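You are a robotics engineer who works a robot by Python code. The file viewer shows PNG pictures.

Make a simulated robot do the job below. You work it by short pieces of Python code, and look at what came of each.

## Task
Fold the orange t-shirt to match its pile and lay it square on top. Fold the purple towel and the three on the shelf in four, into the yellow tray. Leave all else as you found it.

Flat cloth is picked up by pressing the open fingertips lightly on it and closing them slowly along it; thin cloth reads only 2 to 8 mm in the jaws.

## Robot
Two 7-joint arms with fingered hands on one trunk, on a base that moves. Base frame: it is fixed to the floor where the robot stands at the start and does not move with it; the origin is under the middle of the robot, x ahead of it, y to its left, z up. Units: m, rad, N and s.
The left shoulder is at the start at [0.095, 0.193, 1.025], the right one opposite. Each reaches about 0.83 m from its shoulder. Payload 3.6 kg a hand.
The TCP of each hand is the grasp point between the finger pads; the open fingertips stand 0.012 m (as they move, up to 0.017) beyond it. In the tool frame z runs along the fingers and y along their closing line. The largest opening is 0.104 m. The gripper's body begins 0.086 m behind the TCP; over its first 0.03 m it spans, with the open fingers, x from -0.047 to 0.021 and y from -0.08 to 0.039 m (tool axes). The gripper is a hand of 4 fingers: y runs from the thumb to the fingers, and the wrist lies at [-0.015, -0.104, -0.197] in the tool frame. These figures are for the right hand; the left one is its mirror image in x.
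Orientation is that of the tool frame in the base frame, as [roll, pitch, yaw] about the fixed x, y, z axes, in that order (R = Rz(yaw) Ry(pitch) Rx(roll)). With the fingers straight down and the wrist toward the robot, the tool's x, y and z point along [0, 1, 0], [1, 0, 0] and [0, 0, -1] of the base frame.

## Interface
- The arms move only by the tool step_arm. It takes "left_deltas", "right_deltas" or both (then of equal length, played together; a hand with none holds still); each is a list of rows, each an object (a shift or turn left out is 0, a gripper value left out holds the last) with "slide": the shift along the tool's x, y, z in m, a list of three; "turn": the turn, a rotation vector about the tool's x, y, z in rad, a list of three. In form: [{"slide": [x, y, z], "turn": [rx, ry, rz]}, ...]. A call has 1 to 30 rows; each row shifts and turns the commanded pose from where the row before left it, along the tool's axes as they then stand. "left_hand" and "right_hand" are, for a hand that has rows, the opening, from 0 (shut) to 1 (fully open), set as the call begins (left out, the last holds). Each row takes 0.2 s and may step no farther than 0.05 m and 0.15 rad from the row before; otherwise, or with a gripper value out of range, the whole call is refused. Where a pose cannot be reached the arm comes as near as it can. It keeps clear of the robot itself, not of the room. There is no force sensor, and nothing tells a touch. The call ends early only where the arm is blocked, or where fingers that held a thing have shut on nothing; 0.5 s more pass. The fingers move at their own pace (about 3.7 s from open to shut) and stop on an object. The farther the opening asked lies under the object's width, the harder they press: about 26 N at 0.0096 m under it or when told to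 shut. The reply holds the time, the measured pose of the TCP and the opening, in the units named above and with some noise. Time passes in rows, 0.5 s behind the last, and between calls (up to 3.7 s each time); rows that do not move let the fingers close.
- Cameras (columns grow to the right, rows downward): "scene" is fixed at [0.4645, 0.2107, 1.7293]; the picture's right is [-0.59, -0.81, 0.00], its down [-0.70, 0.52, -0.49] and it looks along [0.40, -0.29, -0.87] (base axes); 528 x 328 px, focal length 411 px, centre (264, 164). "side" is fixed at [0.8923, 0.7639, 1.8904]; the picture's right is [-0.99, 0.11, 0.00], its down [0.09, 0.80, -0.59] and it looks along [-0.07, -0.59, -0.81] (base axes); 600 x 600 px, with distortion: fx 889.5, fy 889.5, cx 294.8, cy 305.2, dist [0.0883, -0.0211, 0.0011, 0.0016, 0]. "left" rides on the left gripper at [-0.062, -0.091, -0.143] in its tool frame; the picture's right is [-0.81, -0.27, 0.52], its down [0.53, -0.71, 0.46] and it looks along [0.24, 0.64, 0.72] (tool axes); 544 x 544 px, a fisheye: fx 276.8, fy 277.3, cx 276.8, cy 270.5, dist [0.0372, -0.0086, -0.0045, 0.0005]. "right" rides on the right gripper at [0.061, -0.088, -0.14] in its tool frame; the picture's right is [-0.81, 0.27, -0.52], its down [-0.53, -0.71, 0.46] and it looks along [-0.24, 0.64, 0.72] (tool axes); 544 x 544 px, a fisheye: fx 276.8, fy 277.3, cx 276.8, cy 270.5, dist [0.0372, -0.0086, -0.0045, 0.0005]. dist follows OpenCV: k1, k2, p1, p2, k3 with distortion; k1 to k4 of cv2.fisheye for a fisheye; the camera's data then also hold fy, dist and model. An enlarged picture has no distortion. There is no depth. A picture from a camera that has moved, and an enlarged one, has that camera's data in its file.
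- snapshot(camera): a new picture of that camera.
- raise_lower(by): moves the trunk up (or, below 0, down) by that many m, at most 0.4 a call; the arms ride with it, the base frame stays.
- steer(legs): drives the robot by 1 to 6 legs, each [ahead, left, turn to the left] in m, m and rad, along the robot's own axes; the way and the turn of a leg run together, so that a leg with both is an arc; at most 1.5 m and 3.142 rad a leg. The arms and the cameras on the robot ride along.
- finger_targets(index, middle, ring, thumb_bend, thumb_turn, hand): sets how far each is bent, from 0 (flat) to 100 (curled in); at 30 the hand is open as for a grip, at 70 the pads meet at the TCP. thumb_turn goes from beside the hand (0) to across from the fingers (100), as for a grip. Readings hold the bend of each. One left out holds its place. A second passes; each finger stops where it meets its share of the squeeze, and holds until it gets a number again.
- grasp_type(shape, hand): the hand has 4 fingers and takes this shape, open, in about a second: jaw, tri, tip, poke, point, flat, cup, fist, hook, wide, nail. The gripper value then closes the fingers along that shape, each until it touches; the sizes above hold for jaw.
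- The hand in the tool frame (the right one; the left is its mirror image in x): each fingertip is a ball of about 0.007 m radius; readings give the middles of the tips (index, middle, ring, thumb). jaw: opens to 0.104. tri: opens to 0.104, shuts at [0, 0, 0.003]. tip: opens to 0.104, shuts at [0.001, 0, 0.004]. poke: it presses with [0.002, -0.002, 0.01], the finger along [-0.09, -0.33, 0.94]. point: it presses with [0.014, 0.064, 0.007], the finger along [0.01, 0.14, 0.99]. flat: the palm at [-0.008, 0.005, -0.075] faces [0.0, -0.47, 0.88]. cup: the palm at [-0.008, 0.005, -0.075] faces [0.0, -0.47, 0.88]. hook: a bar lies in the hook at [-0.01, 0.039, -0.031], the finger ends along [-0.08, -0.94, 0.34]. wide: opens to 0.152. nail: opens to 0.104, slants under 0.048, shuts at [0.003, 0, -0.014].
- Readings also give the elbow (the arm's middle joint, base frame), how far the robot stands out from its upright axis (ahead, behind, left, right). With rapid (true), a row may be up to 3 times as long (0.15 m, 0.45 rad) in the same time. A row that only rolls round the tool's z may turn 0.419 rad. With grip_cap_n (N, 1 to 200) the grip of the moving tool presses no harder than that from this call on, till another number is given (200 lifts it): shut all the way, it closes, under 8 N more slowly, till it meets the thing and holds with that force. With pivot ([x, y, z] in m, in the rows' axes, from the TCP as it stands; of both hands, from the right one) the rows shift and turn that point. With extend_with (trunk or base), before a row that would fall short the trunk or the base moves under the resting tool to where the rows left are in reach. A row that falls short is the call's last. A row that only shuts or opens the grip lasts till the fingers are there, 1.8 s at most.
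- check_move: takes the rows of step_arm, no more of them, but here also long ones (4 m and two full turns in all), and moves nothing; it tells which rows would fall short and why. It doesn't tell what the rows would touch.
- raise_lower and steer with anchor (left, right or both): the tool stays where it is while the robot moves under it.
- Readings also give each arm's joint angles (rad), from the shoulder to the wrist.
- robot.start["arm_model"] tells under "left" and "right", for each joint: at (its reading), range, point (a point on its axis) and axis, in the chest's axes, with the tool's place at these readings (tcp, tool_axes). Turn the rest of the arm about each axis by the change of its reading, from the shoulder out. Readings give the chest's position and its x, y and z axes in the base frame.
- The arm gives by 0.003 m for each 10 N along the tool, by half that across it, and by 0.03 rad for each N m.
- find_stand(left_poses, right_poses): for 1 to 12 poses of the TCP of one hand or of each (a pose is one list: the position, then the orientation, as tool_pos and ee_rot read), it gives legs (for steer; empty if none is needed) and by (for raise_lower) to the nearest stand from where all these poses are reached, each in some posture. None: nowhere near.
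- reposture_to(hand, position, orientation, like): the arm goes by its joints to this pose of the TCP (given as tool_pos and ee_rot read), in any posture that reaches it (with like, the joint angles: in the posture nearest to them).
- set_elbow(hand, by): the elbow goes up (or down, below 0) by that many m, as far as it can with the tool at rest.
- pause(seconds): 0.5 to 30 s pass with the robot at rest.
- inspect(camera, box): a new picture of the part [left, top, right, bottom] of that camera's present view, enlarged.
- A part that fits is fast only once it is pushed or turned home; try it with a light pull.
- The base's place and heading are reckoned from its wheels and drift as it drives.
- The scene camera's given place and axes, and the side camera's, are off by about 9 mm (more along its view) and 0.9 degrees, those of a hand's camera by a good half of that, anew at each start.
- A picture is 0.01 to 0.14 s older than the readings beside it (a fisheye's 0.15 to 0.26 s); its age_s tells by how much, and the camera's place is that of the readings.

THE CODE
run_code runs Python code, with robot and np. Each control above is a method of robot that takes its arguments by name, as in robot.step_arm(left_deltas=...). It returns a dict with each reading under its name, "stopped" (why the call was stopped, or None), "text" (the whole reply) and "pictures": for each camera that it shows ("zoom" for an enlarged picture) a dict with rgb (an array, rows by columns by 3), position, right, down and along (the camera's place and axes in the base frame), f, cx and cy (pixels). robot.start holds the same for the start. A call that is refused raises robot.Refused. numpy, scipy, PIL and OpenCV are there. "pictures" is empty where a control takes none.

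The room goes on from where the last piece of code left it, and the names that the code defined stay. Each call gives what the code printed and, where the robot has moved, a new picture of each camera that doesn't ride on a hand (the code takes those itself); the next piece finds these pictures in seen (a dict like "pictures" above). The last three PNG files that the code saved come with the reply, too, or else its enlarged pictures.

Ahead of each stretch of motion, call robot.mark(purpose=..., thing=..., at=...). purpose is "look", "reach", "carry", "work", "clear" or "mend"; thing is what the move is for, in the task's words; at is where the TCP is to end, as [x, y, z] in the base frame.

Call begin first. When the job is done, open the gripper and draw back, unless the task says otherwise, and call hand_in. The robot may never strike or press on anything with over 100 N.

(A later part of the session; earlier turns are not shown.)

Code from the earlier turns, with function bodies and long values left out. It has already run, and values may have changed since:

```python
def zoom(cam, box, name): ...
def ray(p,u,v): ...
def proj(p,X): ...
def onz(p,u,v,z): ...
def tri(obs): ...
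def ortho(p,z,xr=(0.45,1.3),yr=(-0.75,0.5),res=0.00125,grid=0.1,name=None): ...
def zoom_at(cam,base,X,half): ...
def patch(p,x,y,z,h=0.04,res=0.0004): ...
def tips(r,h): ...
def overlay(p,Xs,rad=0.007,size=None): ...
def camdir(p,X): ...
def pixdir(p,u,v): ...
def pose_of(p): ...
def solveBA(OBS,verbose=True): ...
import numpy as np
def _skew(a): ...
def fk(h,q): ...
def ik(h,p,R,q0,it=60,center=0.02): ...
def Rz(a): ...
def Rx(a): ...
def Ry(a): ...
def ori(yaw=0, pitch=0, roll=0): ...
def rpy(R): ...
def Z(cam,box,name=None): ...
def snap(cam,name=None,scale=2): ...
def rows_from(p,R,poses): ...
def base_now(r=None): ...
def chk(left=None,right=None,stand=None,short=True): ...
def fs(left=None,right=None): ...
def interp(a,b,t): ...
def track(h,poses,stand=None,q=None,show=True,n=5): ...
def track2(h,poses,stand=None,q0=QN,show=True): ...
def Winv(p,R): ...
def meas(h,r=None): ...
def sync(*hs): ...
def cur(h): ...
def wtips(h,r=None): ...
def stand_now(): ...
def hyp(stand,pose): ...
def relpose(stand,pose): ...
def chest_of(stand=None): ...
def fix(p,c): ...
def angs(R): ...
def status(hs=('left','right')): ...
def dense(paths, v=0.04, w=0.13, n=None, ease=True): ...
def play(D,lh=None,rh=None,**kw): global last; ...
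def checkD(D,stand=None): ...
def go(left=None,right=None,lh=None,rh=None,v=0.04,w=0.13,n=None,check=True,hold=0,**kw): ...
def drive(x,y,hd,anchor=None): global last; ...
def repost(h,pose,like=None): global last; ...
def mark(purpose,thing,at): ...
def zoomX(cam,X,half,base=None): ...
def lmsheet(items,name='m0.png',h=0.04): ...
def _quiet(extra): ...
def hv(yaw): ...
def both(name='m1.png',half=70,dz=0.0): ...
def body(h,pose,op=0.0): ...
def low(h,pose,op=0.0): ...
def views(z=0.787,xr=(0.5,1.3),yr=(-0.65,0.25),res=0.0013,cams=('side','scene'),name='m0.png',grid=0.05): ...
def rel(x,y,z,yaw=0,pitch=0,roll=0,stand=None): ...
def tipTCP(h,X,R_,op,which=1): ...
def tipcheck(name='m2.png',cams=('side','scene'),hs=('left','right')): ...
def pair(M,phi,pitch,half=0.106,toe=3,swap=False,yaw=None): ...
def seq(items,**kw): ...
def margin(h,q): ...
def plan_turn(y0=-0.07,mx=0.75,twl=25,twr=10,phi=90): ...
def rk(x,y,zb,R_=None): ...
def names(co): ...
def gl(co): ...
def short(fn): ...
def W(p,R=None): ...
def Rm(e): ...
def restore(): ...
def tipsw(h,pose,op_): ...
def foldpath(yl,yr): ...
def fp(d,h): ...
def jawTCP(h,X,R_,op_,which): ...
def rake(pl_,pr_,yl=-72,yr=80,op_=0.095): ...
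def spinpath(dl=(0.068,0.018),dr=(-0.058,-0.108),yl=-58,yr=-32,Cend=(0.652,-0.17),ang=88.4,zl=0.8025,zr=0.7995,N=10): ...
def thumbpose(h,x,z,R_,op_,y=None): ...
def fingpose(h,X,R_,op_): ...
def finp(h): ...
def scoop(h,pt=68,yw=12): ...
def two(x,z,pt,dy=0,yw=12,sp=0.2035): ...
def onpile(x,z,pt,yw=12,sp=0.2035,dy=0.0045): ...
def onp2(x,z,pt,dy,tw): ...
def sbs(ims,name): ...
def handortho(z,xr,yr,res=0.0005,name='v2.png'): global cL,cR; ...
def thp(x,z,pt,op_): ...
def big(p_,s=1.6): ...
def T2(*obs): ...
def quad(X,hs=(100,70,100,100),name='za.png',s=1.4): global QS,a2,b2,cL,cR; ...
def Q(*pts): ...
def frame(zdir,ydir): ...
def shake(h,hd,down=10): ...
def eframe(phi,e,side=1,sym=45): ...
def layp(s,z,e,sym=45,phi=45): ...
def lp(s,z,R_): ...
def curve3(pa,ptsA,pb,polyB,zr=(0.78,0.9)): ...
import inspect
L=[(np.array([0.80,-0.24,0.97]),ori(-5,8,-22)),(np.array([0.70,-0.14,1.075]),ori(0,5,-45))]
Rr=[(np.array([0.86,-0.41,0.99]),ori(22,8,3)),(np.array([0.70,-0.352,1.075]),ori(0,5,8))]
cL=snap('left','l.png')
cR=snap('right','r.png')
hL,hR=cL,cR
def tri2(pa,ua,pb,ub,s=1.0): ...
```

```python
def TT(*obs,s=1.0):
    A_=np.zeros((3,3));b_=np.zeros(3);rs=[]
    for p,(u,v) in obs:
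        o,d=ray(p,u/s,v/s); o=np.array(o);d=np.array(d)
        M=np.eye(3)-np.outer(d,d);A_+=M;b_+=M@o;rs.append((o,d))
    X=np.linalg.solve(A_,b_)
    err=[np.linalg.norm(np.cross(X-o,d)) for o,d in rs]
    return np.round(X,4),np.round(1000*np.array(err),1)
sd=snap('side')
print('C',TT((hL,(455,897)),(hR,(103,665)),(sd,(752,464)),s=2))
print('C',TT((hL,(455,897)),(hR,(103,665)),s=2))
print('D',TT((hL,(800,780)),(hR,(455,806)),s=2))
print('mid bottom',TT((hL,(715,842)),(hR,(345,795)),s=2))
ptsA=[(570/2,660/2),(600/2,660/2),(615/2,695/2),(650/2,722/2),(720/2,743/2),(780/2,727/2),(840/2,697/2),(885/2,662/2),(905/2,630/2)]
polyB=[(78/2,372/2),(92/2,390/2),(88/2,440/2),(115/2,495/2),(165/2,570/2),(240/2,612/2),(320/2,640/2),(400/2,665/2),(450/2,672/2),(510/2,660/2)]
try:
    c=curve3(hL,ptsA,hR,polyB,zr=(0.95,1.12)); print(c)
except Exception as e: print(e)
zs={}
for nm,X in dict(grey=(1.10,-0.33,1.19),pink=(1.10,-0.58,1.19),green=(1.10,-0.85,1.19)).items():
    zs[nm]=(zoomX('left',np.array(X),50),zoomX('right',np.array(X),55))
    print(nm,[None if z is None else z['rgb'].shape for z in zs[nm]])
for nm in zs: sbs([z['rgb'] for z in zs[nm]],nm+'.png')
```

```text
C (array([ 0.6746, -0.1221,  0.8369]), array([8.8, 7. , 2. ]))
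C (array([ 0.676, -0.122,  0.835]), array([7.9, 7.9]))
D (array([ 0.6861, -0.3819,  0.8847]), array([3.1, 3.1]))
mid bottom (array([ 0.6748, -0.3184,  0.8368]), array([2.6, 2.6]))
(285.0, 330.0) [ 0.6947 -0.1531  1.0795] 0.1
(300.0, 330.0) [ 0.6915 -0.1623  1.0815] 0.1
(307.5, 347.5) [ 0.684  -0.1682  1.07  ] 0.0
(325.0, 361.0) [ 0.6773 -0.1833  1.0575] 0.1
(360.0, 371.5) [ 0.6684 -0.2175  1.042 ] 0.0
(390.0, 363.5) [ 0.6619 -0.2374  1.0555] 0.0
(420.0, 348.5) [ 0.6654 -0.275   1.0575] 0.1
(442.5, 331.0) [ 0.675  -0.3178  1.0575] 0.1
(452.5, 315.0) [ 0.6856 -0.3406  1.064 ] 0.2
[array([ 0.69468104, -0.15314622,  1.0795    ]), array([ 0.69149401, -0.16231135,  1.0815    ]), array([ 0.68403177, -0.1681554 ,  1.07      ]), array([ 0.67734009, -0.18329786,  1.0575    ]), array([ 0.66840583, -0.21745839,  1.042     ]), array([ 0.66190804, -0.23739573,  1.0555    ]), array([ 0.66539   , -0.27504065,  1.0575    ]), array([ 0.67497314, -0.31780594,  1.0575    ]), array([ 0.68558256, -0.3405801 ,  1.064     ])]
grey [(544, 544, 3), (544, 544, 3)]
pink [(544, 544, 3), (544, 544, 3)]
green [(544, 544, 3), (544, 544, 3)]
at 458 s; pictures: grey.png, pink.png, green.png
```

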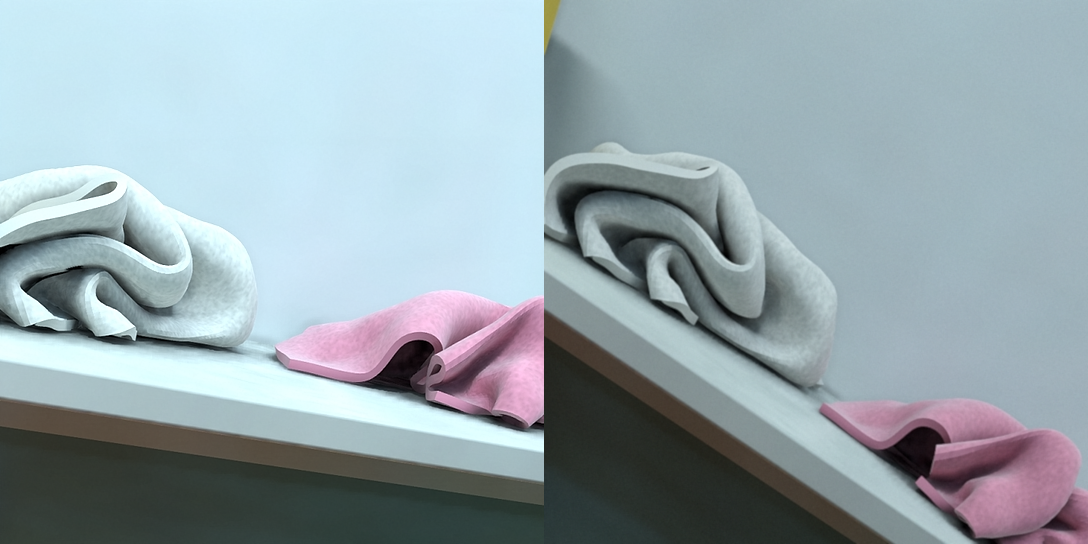

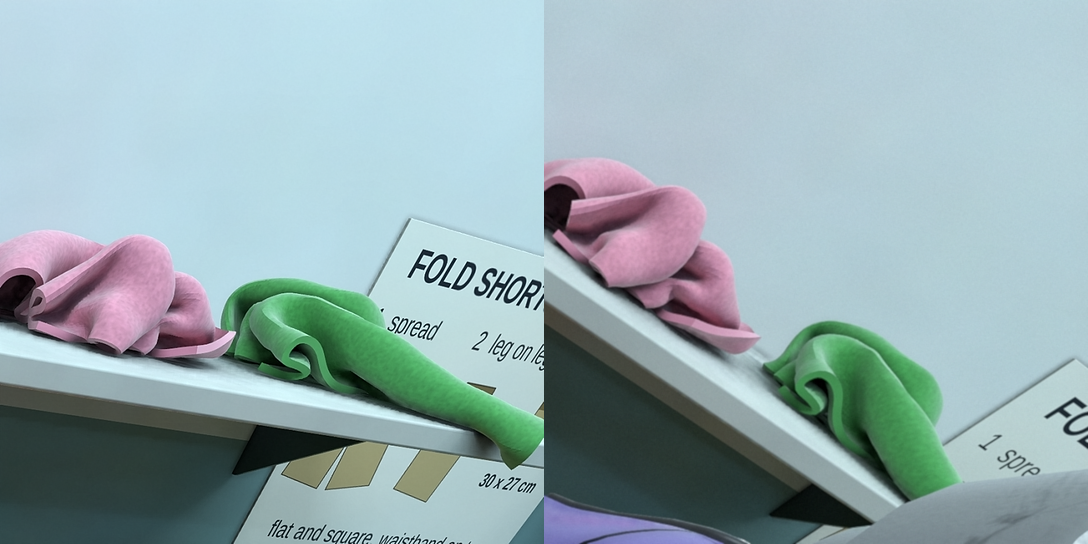

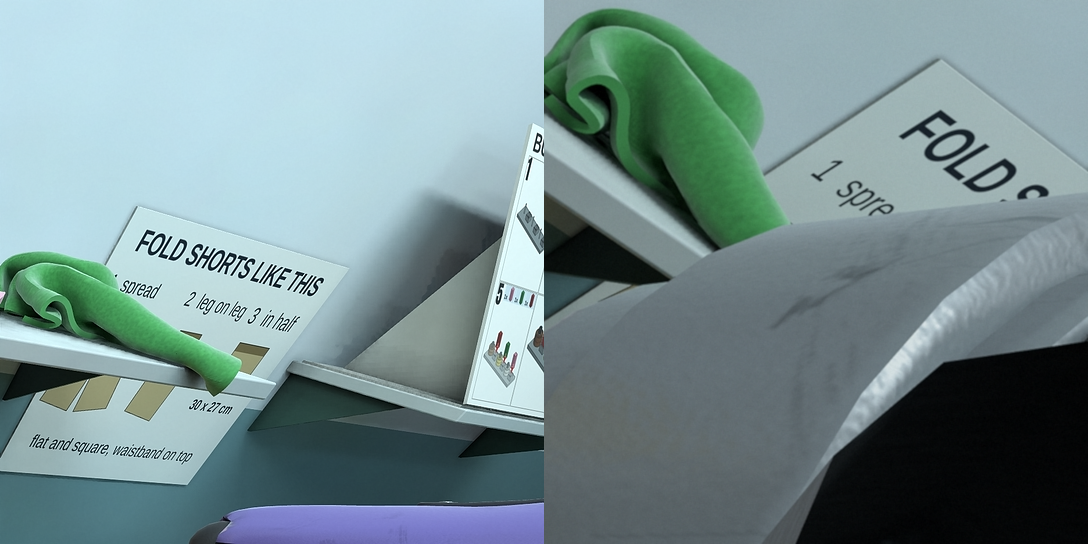

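```python
hL=snap('left'); hR=snap('right')
zl=zoomX('left',np.array([0.69,-0.26,0.96]),135); zr=zoomX('right',np.array([0.69,-0.25,0.96]),135)
sbs([big(zl,1.6),big(zr,1.6)],'za.png')
z1=zoomX('side',np.array([0.69,-0.25,0.96]),140); z2=zoomX('scene',np.array([0.69,-0.25,0.96]),70)
sbs([big(z1,1.2),big(z2,2)],'zb.png')
```

```text
at 459 s; pictures: za.png, zb.png
```

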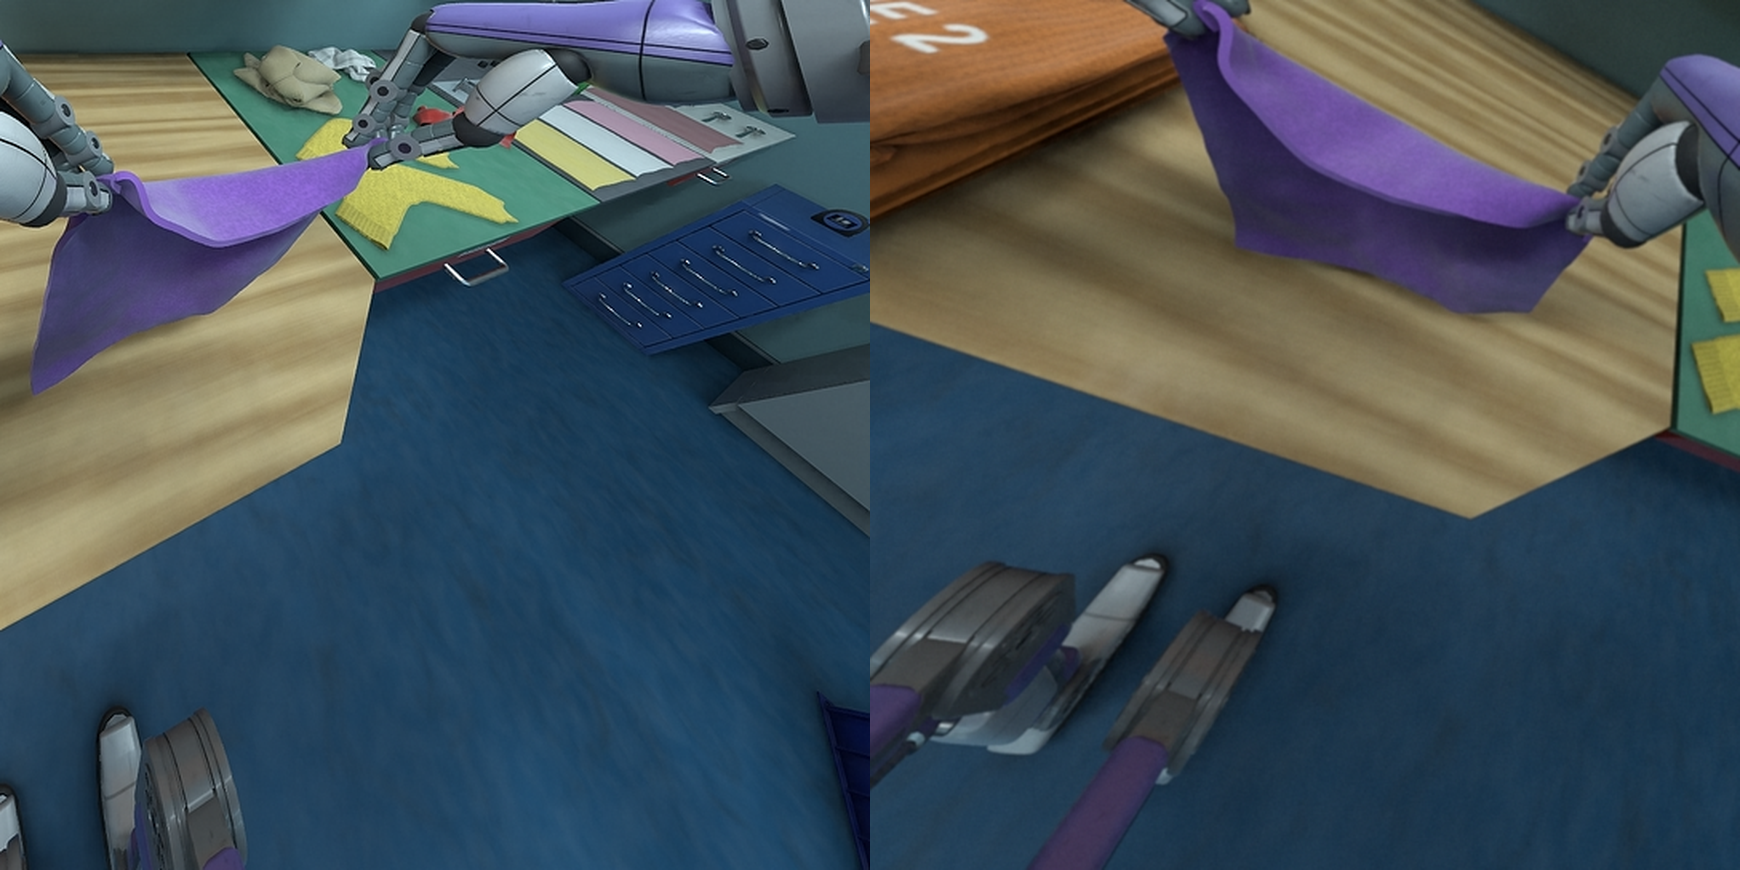

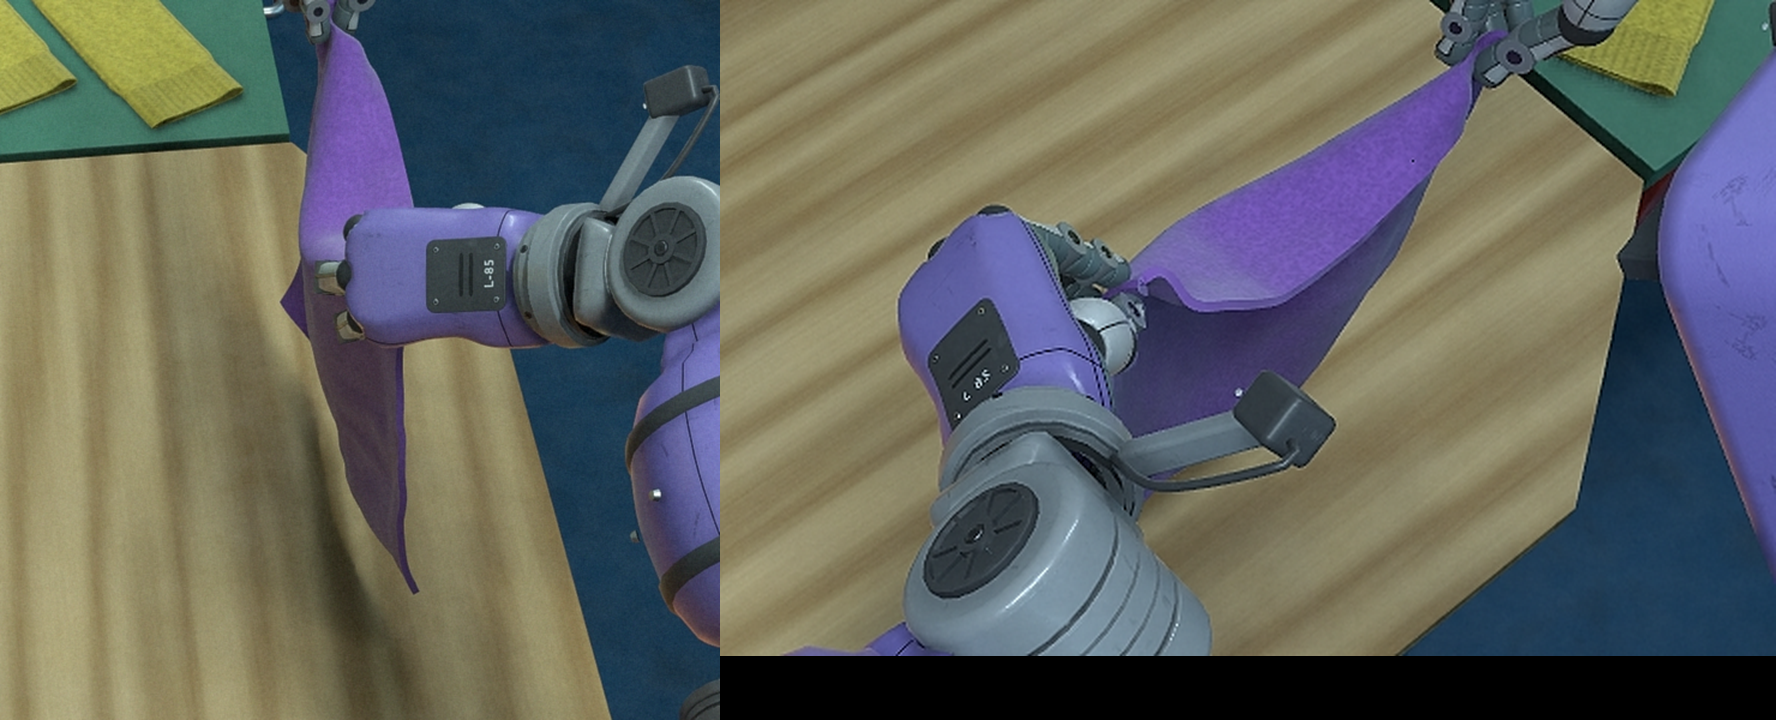

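```python
print('C',TT((zl,(33/1.6,393/1.6)),(zr,((1237-870)/1.6,247/1.6)),(z1,(416/1.2,593/1.2))))
print('ear low',TT((zl,(220/1.6,310/1.6)),(zr,((1462-870)/1.6,313/1.6))))
print('ear side',TT((zl,(288/1.6,256/1.6)),(zr,((1532-870)/1.6,311/1.6))))
o,d=ray(z1,281/1.2,302/1.2)
for y in (-0.30,-0.33,-0.36,-0.39): print(np.round(o+d*(y-o[1])/d[1],3))
quad(np.array([0.70,-0.35,0.87]),(60,40,40,40))
```

```text
C (array([ 0.6666, -0.1233,  0.834 ]), array([1.4, 2.2, 2.3]))
ear low (array([ 0.6849, -0.3249,  0.8342]), array([1.1, 1.1]))
ear side (array([ 0.6909, -0.3764,  0.9125]), array([1.9, 1.9]))
[ 0.731 -0.3    0.914]
[ 0.726 -0.33   0.886]
[ 0.722 -0.36   0.859]
[ 0.717 -0.39   0.831]
at 459 s; pictures: za.png
```

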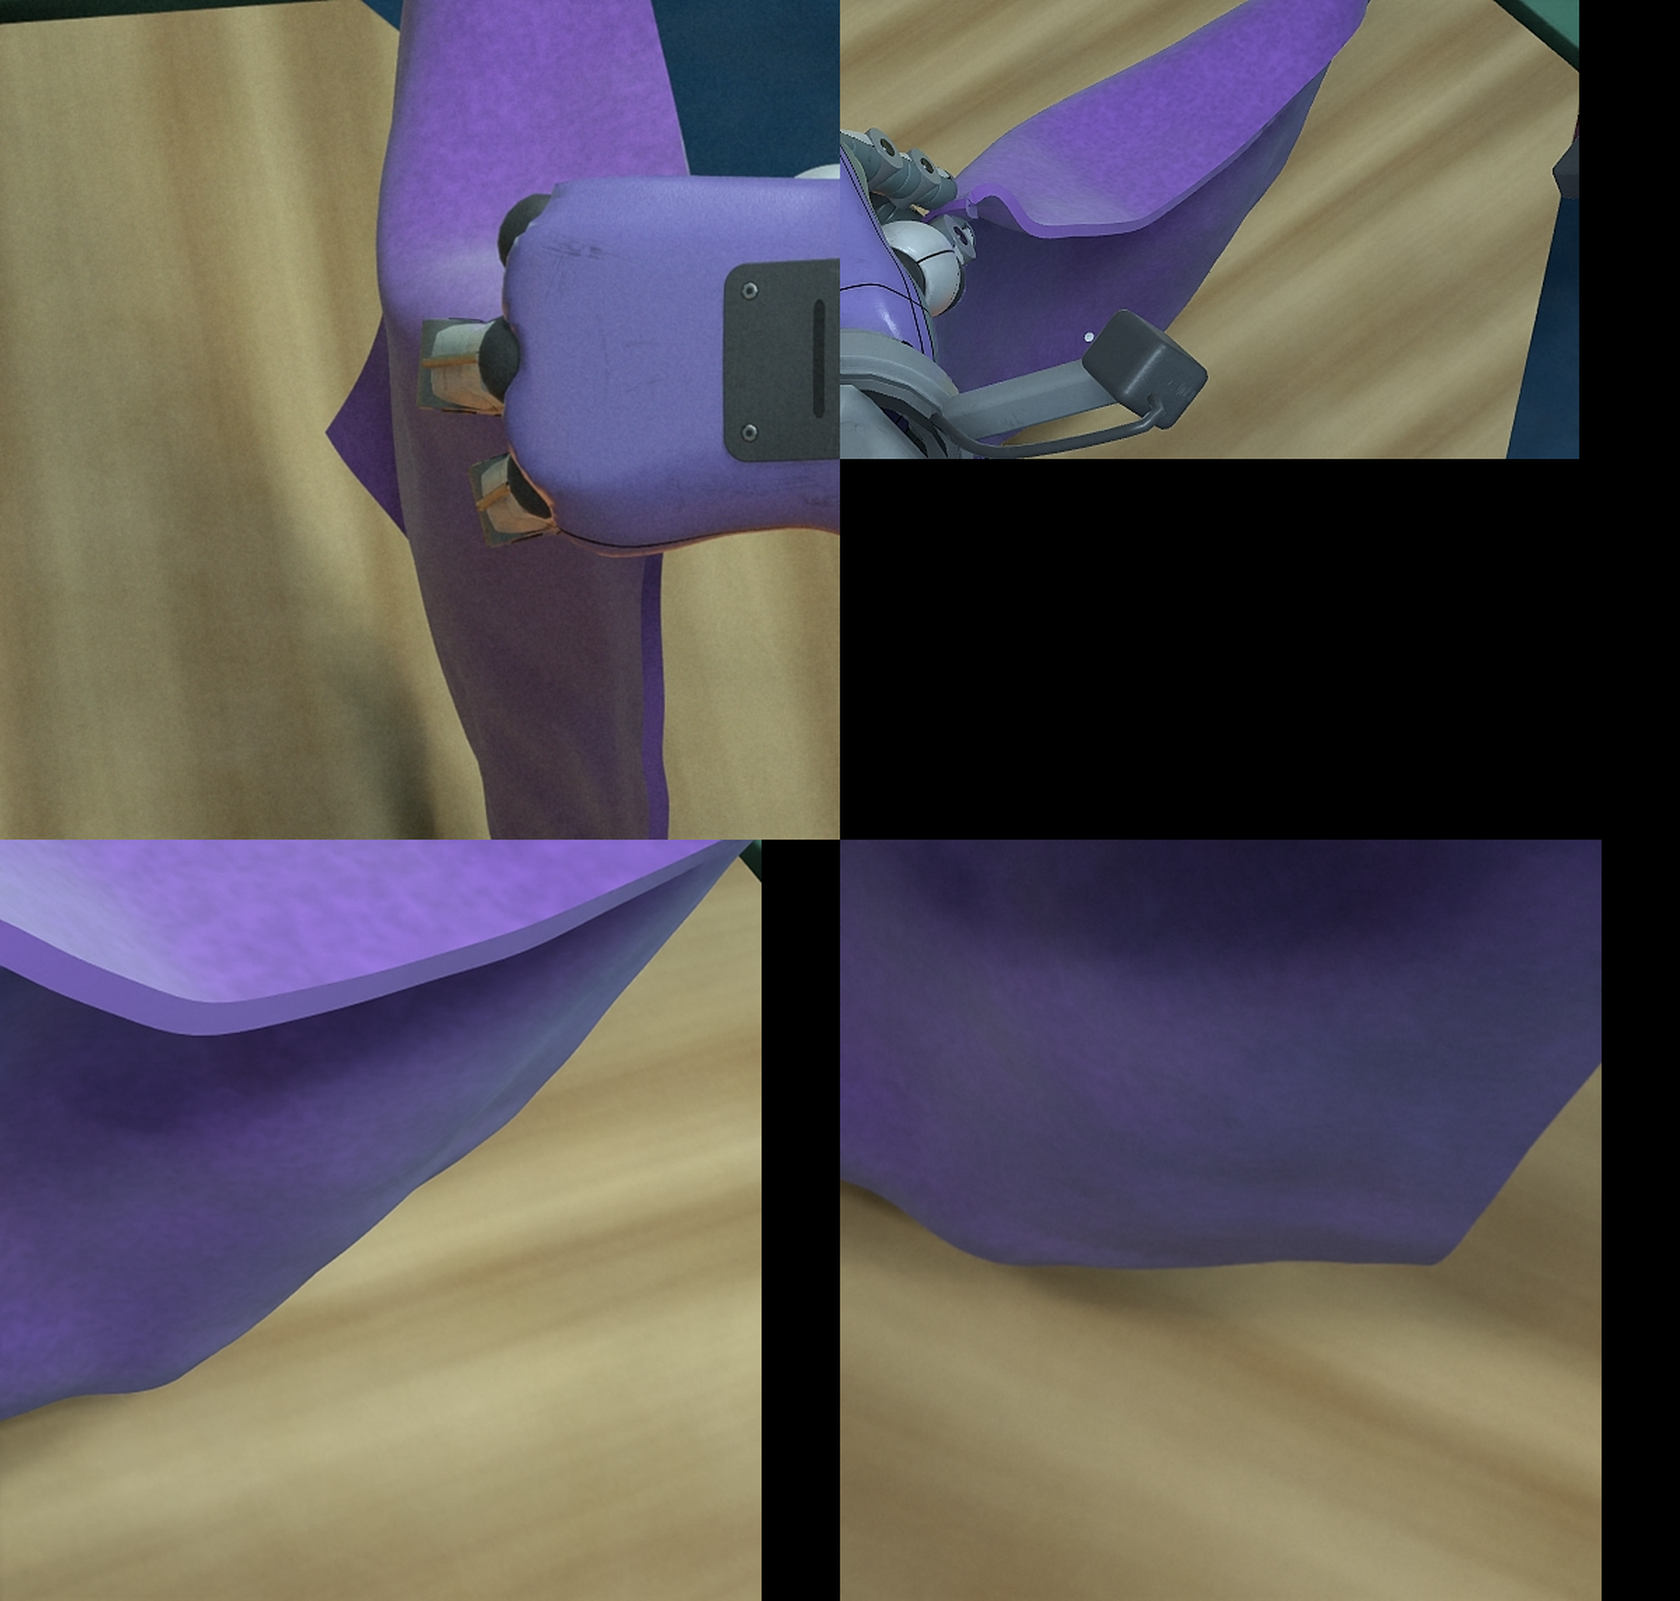

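```python
st=(0.09,-0.157,0)
yl,yr=-0.134,-0.360
L=[(np.array([0.522,yl,0.99]),ori(0,0,-45)),(np.array([0.60,yl,0.95]),ori(0,-5,-45)),(np.array([0.70,yl,0.90]),ori(0,-10,-42)),(np.array([0.80,yl,0.885]),ori(0,-10,-40))]
Rr=[(np.array([0.522,yr,0.99]),ori(0,0,8)),(np.array([0.60,yr,0.95]),ori(0,-5,8)),(np.array([0.70,yr,0.90]),ori(0,-10,8)),(np.array([0.80,yr,0.885]),ori(0,-10,8))]
import traceback
try:
    print(chk(L,Rr,stand=st))
except Exception as e: traceback.print_exc()
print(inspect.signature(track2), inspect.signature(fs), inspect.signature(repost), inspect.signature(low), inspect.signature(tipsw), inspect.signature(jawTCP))
import dis
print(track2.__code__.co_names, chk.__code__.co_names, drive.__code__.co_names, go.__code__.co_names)
print(robot.start['arm_model']['left'])
```

```text
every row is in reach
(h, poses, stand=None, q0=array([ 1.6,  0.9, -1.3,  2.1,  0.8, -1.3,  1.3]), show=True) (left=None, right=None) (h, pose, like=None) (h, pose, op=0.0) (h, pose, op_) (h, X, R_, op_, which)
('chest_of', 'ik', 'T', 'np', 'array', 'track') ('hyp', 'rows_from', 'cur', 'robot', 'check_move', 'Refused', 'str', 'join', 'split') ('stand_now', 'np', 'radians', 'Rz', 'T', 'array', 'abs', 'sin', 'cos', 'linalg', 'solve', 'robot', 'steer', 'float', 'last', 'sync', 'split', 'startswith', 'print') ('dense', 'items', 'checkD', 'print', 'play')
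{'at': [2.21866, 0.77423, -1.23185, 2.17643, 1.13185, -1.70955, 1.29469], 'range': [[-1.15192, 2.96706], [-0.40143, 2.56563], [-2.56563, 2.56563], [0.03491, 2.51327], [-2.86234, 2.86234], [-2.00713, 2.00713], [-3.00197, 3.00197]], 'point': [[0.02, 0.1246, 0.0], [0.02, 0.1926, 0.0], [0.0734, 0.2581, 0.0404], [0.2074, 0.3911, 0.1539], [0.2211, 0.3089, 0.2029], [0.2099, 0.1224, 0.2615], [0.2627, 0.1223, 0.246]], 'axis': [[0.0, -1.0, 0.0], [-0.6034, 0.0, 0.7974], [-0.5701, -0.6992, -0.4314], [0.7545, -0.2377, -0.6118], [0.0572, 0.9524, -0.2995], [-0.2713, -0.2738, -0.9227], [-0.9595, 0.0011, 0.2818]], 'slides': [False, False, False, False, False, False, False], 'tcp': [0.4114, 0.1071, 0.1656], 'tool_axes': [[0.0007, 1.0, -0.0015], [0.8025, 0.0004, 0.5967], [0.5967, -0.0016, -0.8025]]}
at 459 s; pictures: scene, side
```

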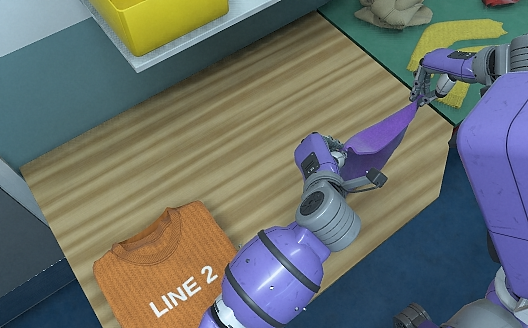

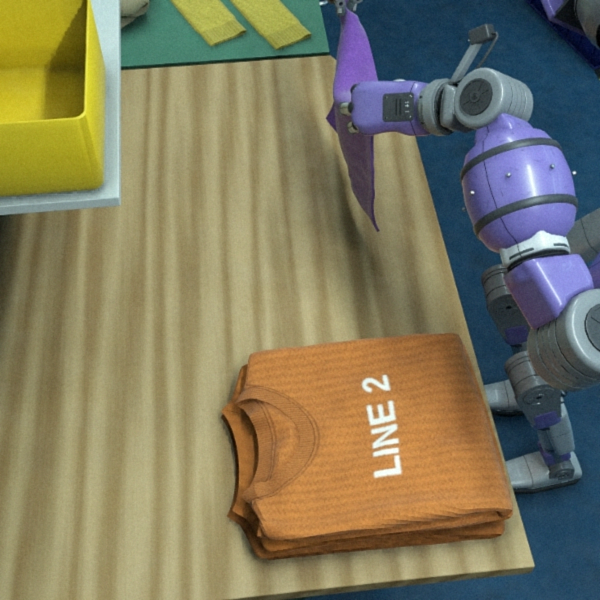

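```python
mark('work','purple towel',[0.79,yl,0.885])
drive(0.09,-0.157,0)
status()
L[-1]=(np.array([0.79,yl,0.885]),ori(0,-10,-40)); Rr[-1]=(np.array([0.79,yr,0.885]),ori(0,-10,8))
ok=go(left=L,right=Rr,v=0.025)
status()
hL=snap('left','l.png'); hR=snap('right','r.png')
views(0.785,(0.5,1.0),(-0.5,0.0),0.0007)
```

```text
t 461.0 stopped None stand [ 0.093 -0.157 -0.229] trunk [-0.352, 0.184]
  left [ 0.5461 -0.1399  1.0757] [ -0.2   5.1 -45. ] err [0. 0. 0.] open 0.0 bend [66.0, 70.0, 72.0, 70.0, 100.0] tipz [1.0713 1.06   1.0493 1.0647] q [ 1.9   0.95 -1.    2.41  1.07 -1.14  1.74] elb [0.38 0.28 1.09]
  right [ 0.5473 -0.3534  1.0749] [0.4 5.3 8. ] err [0. 0. 0.] open 0.0 bend [68.0, 72.0, 72.0, 69.0, 100.0] tipz [1.064  1.0637 1.0634 1.0637] q [ 2.62  1.25 -1.57  2.33  1.41 -1.35  1.16] elb [ 0.28 -0.64  1.18]
t 465.5 stopped None stand [ 0.093 -0.157 -0.229] trunk [-0.352, 0.184]
  left [ 0.79   -0.1346  0.8846] [ -0.1  -9.9 -40. ] err [ 0.  -0.6 -0.4] open 0.0 bend [66.0, 70.0, 72.0, 70.0, 100.0] tipz [0.8778 0.8677 0.8604 0.8753] q [ 1.79  0.43 -1.19  1.08  1.41 -0.87  0.81] elb [0.46 0.14 1.03]
  right [ 0.7902 -0.3609  0.8845] [-0.1 -9.9  7.9] err [ 0.2 -0.9 -0.5] open 0.0 bend [68.0, 72.0, 72.0, 69.0, 100.0] tipz [0.8727 0.8729 0.8732 0.8761] q [ 2.13  0.58 -1.7   1.03  1.53 -0.99  0.53] elb [ 0.45 -0.5   1.12]
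at 466 s; pictures: scene, side, l.png, r.png, m0.png
```

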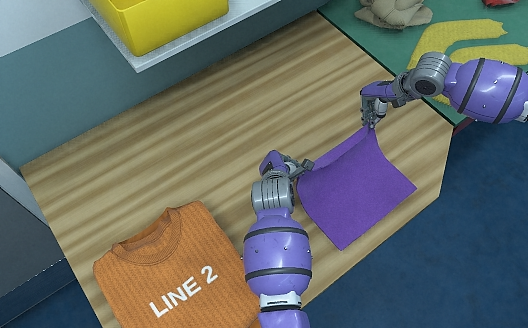

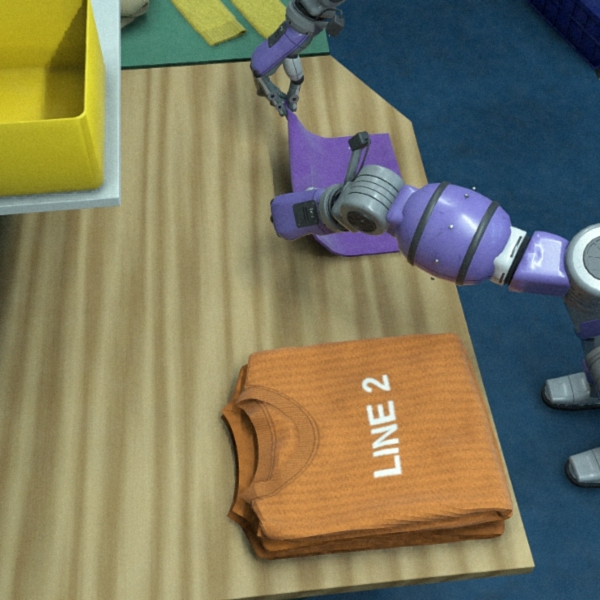

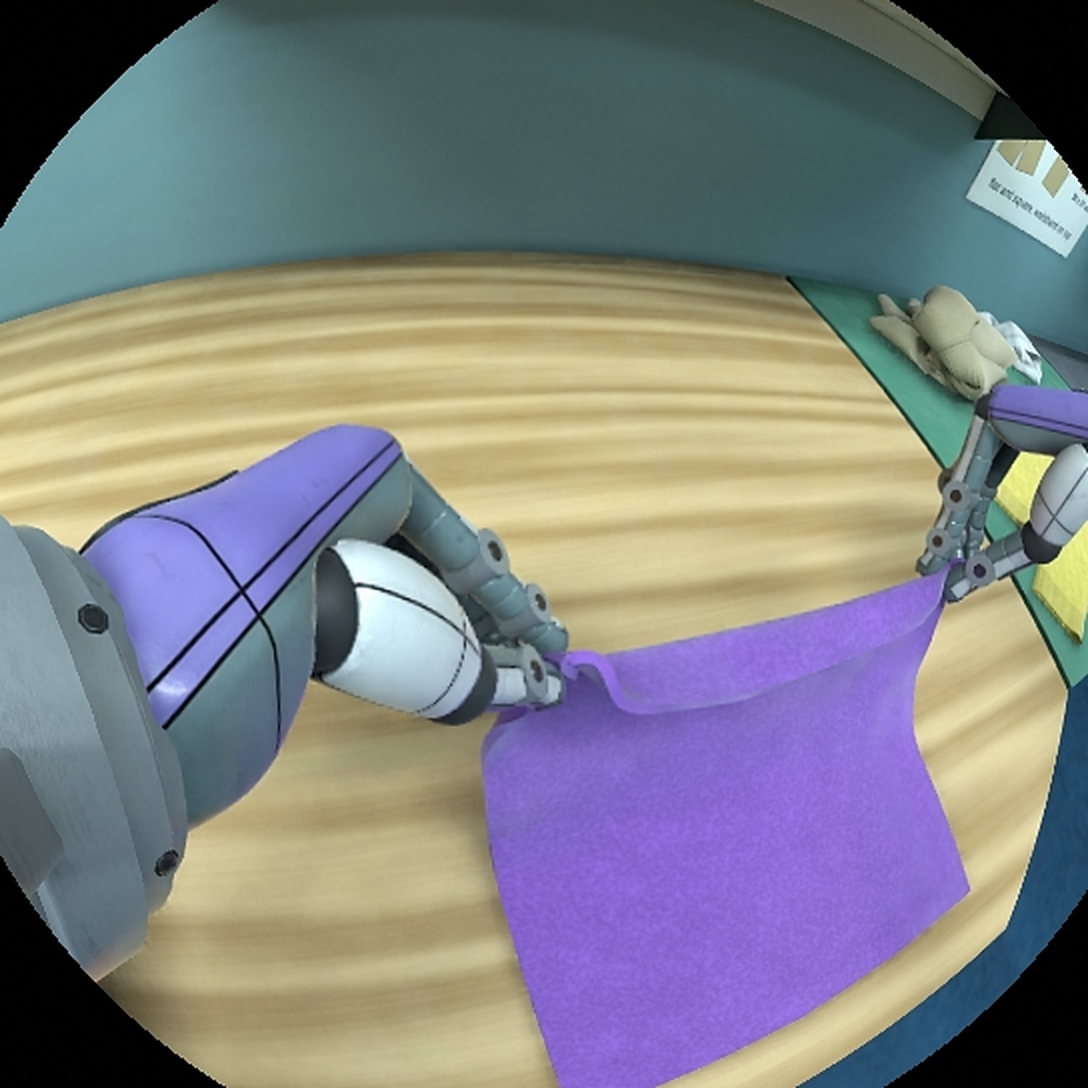

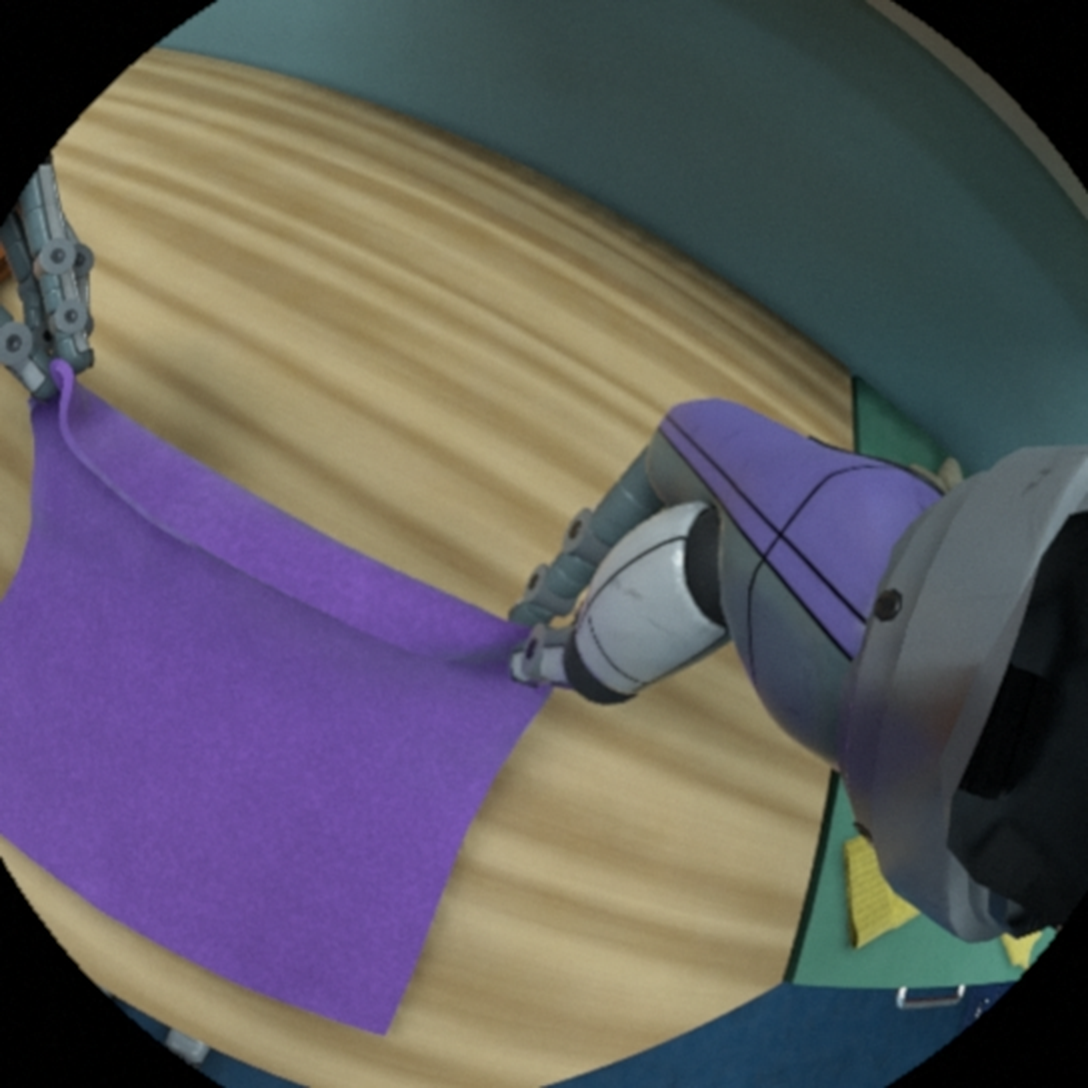

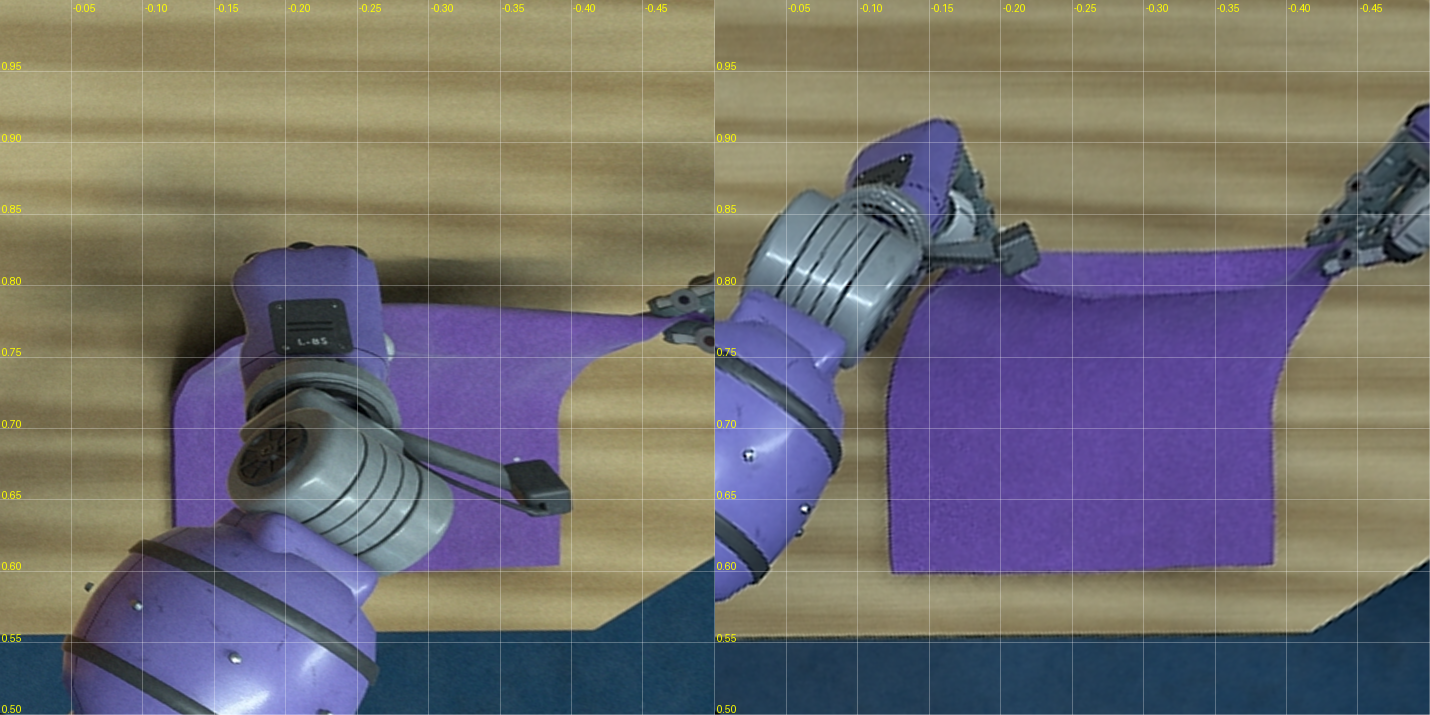

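```python
def nat(h,phi,a,b,hd=0):
    # held corner: cloth leaves along d (a deg from straight down toward heading hd), phi deg toward the other hand; hand bent down by b
    a_=np.radians(a);p_=np.radians(phi);b_=np.radians(b);c,s=np.cos(np.radians(hd)),np.sin(np.radians(hd))
    f=np.array([c,s,0]);l=np.array([-s,c,0]);u=np.array([0,0,1.])
    d=np.sin(a_)*f-np.cos(a_)*u;n=np.cos(a_)*f+np.sin(a_)*u;e=-l if h=='left' else l
    z=np.cos(p_)*d+np.sin(p_)*e;y=n
    z2=np.cos(b_)*z-np.sin(b_)*y;y2=np.cos(b_)*y+np.sin(b_)*z
    return np.column_stack([np.cross(y2,z2),y2,z2])
print(angs(nat('left',45,0,0)),angs(nat('left',65,90,65)),angs(nat('right',-8,90,65)))
yl,yr=-0.133,-0.363
wp=[(0.76,0.888,10,5,52),(0.71,0.885,30,15,60),(0.665,0.865,55,30,65),(0.63,0.835,75,45,65)]
L=[(np.array([x,yl,z]),nat('left',ph,a,b)) for x,z,a,b,ph in wp]
Rr=[(np.array([x,yr,z]),nat('right',-8*min(1,a/30),a,b)) for x,z,a,b,ph in wp]
for p in L: print(np.round(angs(p[1]),0),low('left',p))
print(chk(L+[(np.array([0.612,yl,0.803]),nat('left',65,90,60))],Rr+[(np.array([0.612,yr,0.803]),nat('right',-8,90,60))]))
```

```text
[  0.  -0. -45.] [-65.  25.  -0.] [-8. 25. -0.]
[ -4.   7. -51.] {'cam': 0.99, 'wrist': 0.936, 'thumbbase': 0.909, 'thumb': 0.878, 'index': 0.884, 'ring': 0.86, 'knuckle': 0.932, 'knuckle2': 0.896}
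[-14.  22. -54.] {'cam': 0.953, 'wrist': 0.893, 'thumbbase': 0.889, 'thumb': 0.874, 'index': 0.883, 'ring': 0.86, 'knuckle': 0.931, 'knuckle2': 0.896}
[-34.  36. -40.] {'cam': 0.91, 'wrist': 0.868, 'thumbbase': 0.865, 'thumb': 0.852, 'index': 0.863, 'ring': 0.848, 'knuckle': 0.92, 'knuckle2': 0.896}
[-54.  37. -17.] {'cam': 0.881, 'wrist': 0.868, 'thumbbase': 0.845, 'thumb': 0.821, 'index': 0.831, 'ring': 0.826, 'knuckle': 0.897, 'knuckle2': 0.886}
every row is in reach
at 466 s; pictures: scene, side
```

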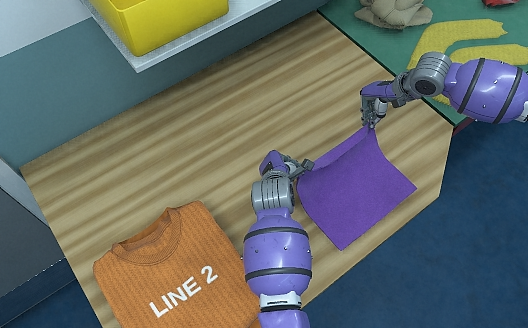

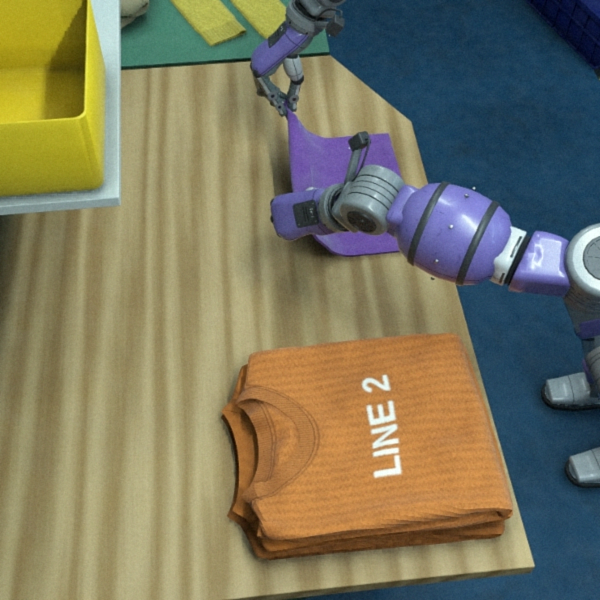

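```python
wp=[(0.76,0.888,10,10,52),(0.71,0.885,30,25,58),(0.665,0.865,55,43,63),(0.632,0.835,75,56,65)]
L=[(np.array([x,yl,z]),nat('left',ph,a,b)) for x,z,a,b,ph in wp]
Rr=[(np.array([x,yr,z]),nat('right',-8*min(1,a/30),a,b-5)) for x,z,a,b,ph in wp]
print([low('left',p)['wrist'] for p in L])
mark('work','purple towel',[0.632,yl,0.835])
ok=go(left=L,right=Rr,v=0.02)
status()
hL=snap('left','l.png'); hR=snap('right','r.png')
views(0.785,(0.5,0.85),(-0.45,-0.05),0.0005)
```

```text
[0.943, 0.921, 0.911, 0.905]
t 468.7 stopped None stand [ 0.093 -0.157 -0.229] trunk [-0.352, 0.184]
  left [ 0.6321 -0.1337  0.8349] [-57.   26.8 -15.6] err [ 0.1 -0.7 -0.1] open 0.0 bend [66.0, 70.0, 72.0, 70.0, 100.0] tipz [0.8288 0.8238 0.8213 0.8214] q [ 1.28  0.7  -0.9   1.65  1.73 -0.73 -0.58] elb [0.36 0.22 0.94]
  right [ 0.6324 -0.3641  0.8346] [-6.7 24.1 -2.2] err [ 0.4 -1.1 -0.4] open 0.0 bend [68.0, 71.0, 72.0, 69.0, 100.0] tipz [0.8253 0.8265 0.8281 0.8206] q [ 1.99  1.01 -1.97  2.22  0.06 -1.29  1.79] elb [ 0.36 -0.6   1.08]
at 470 s; pictures: scene, side, l.png, r.png, m0.png
```

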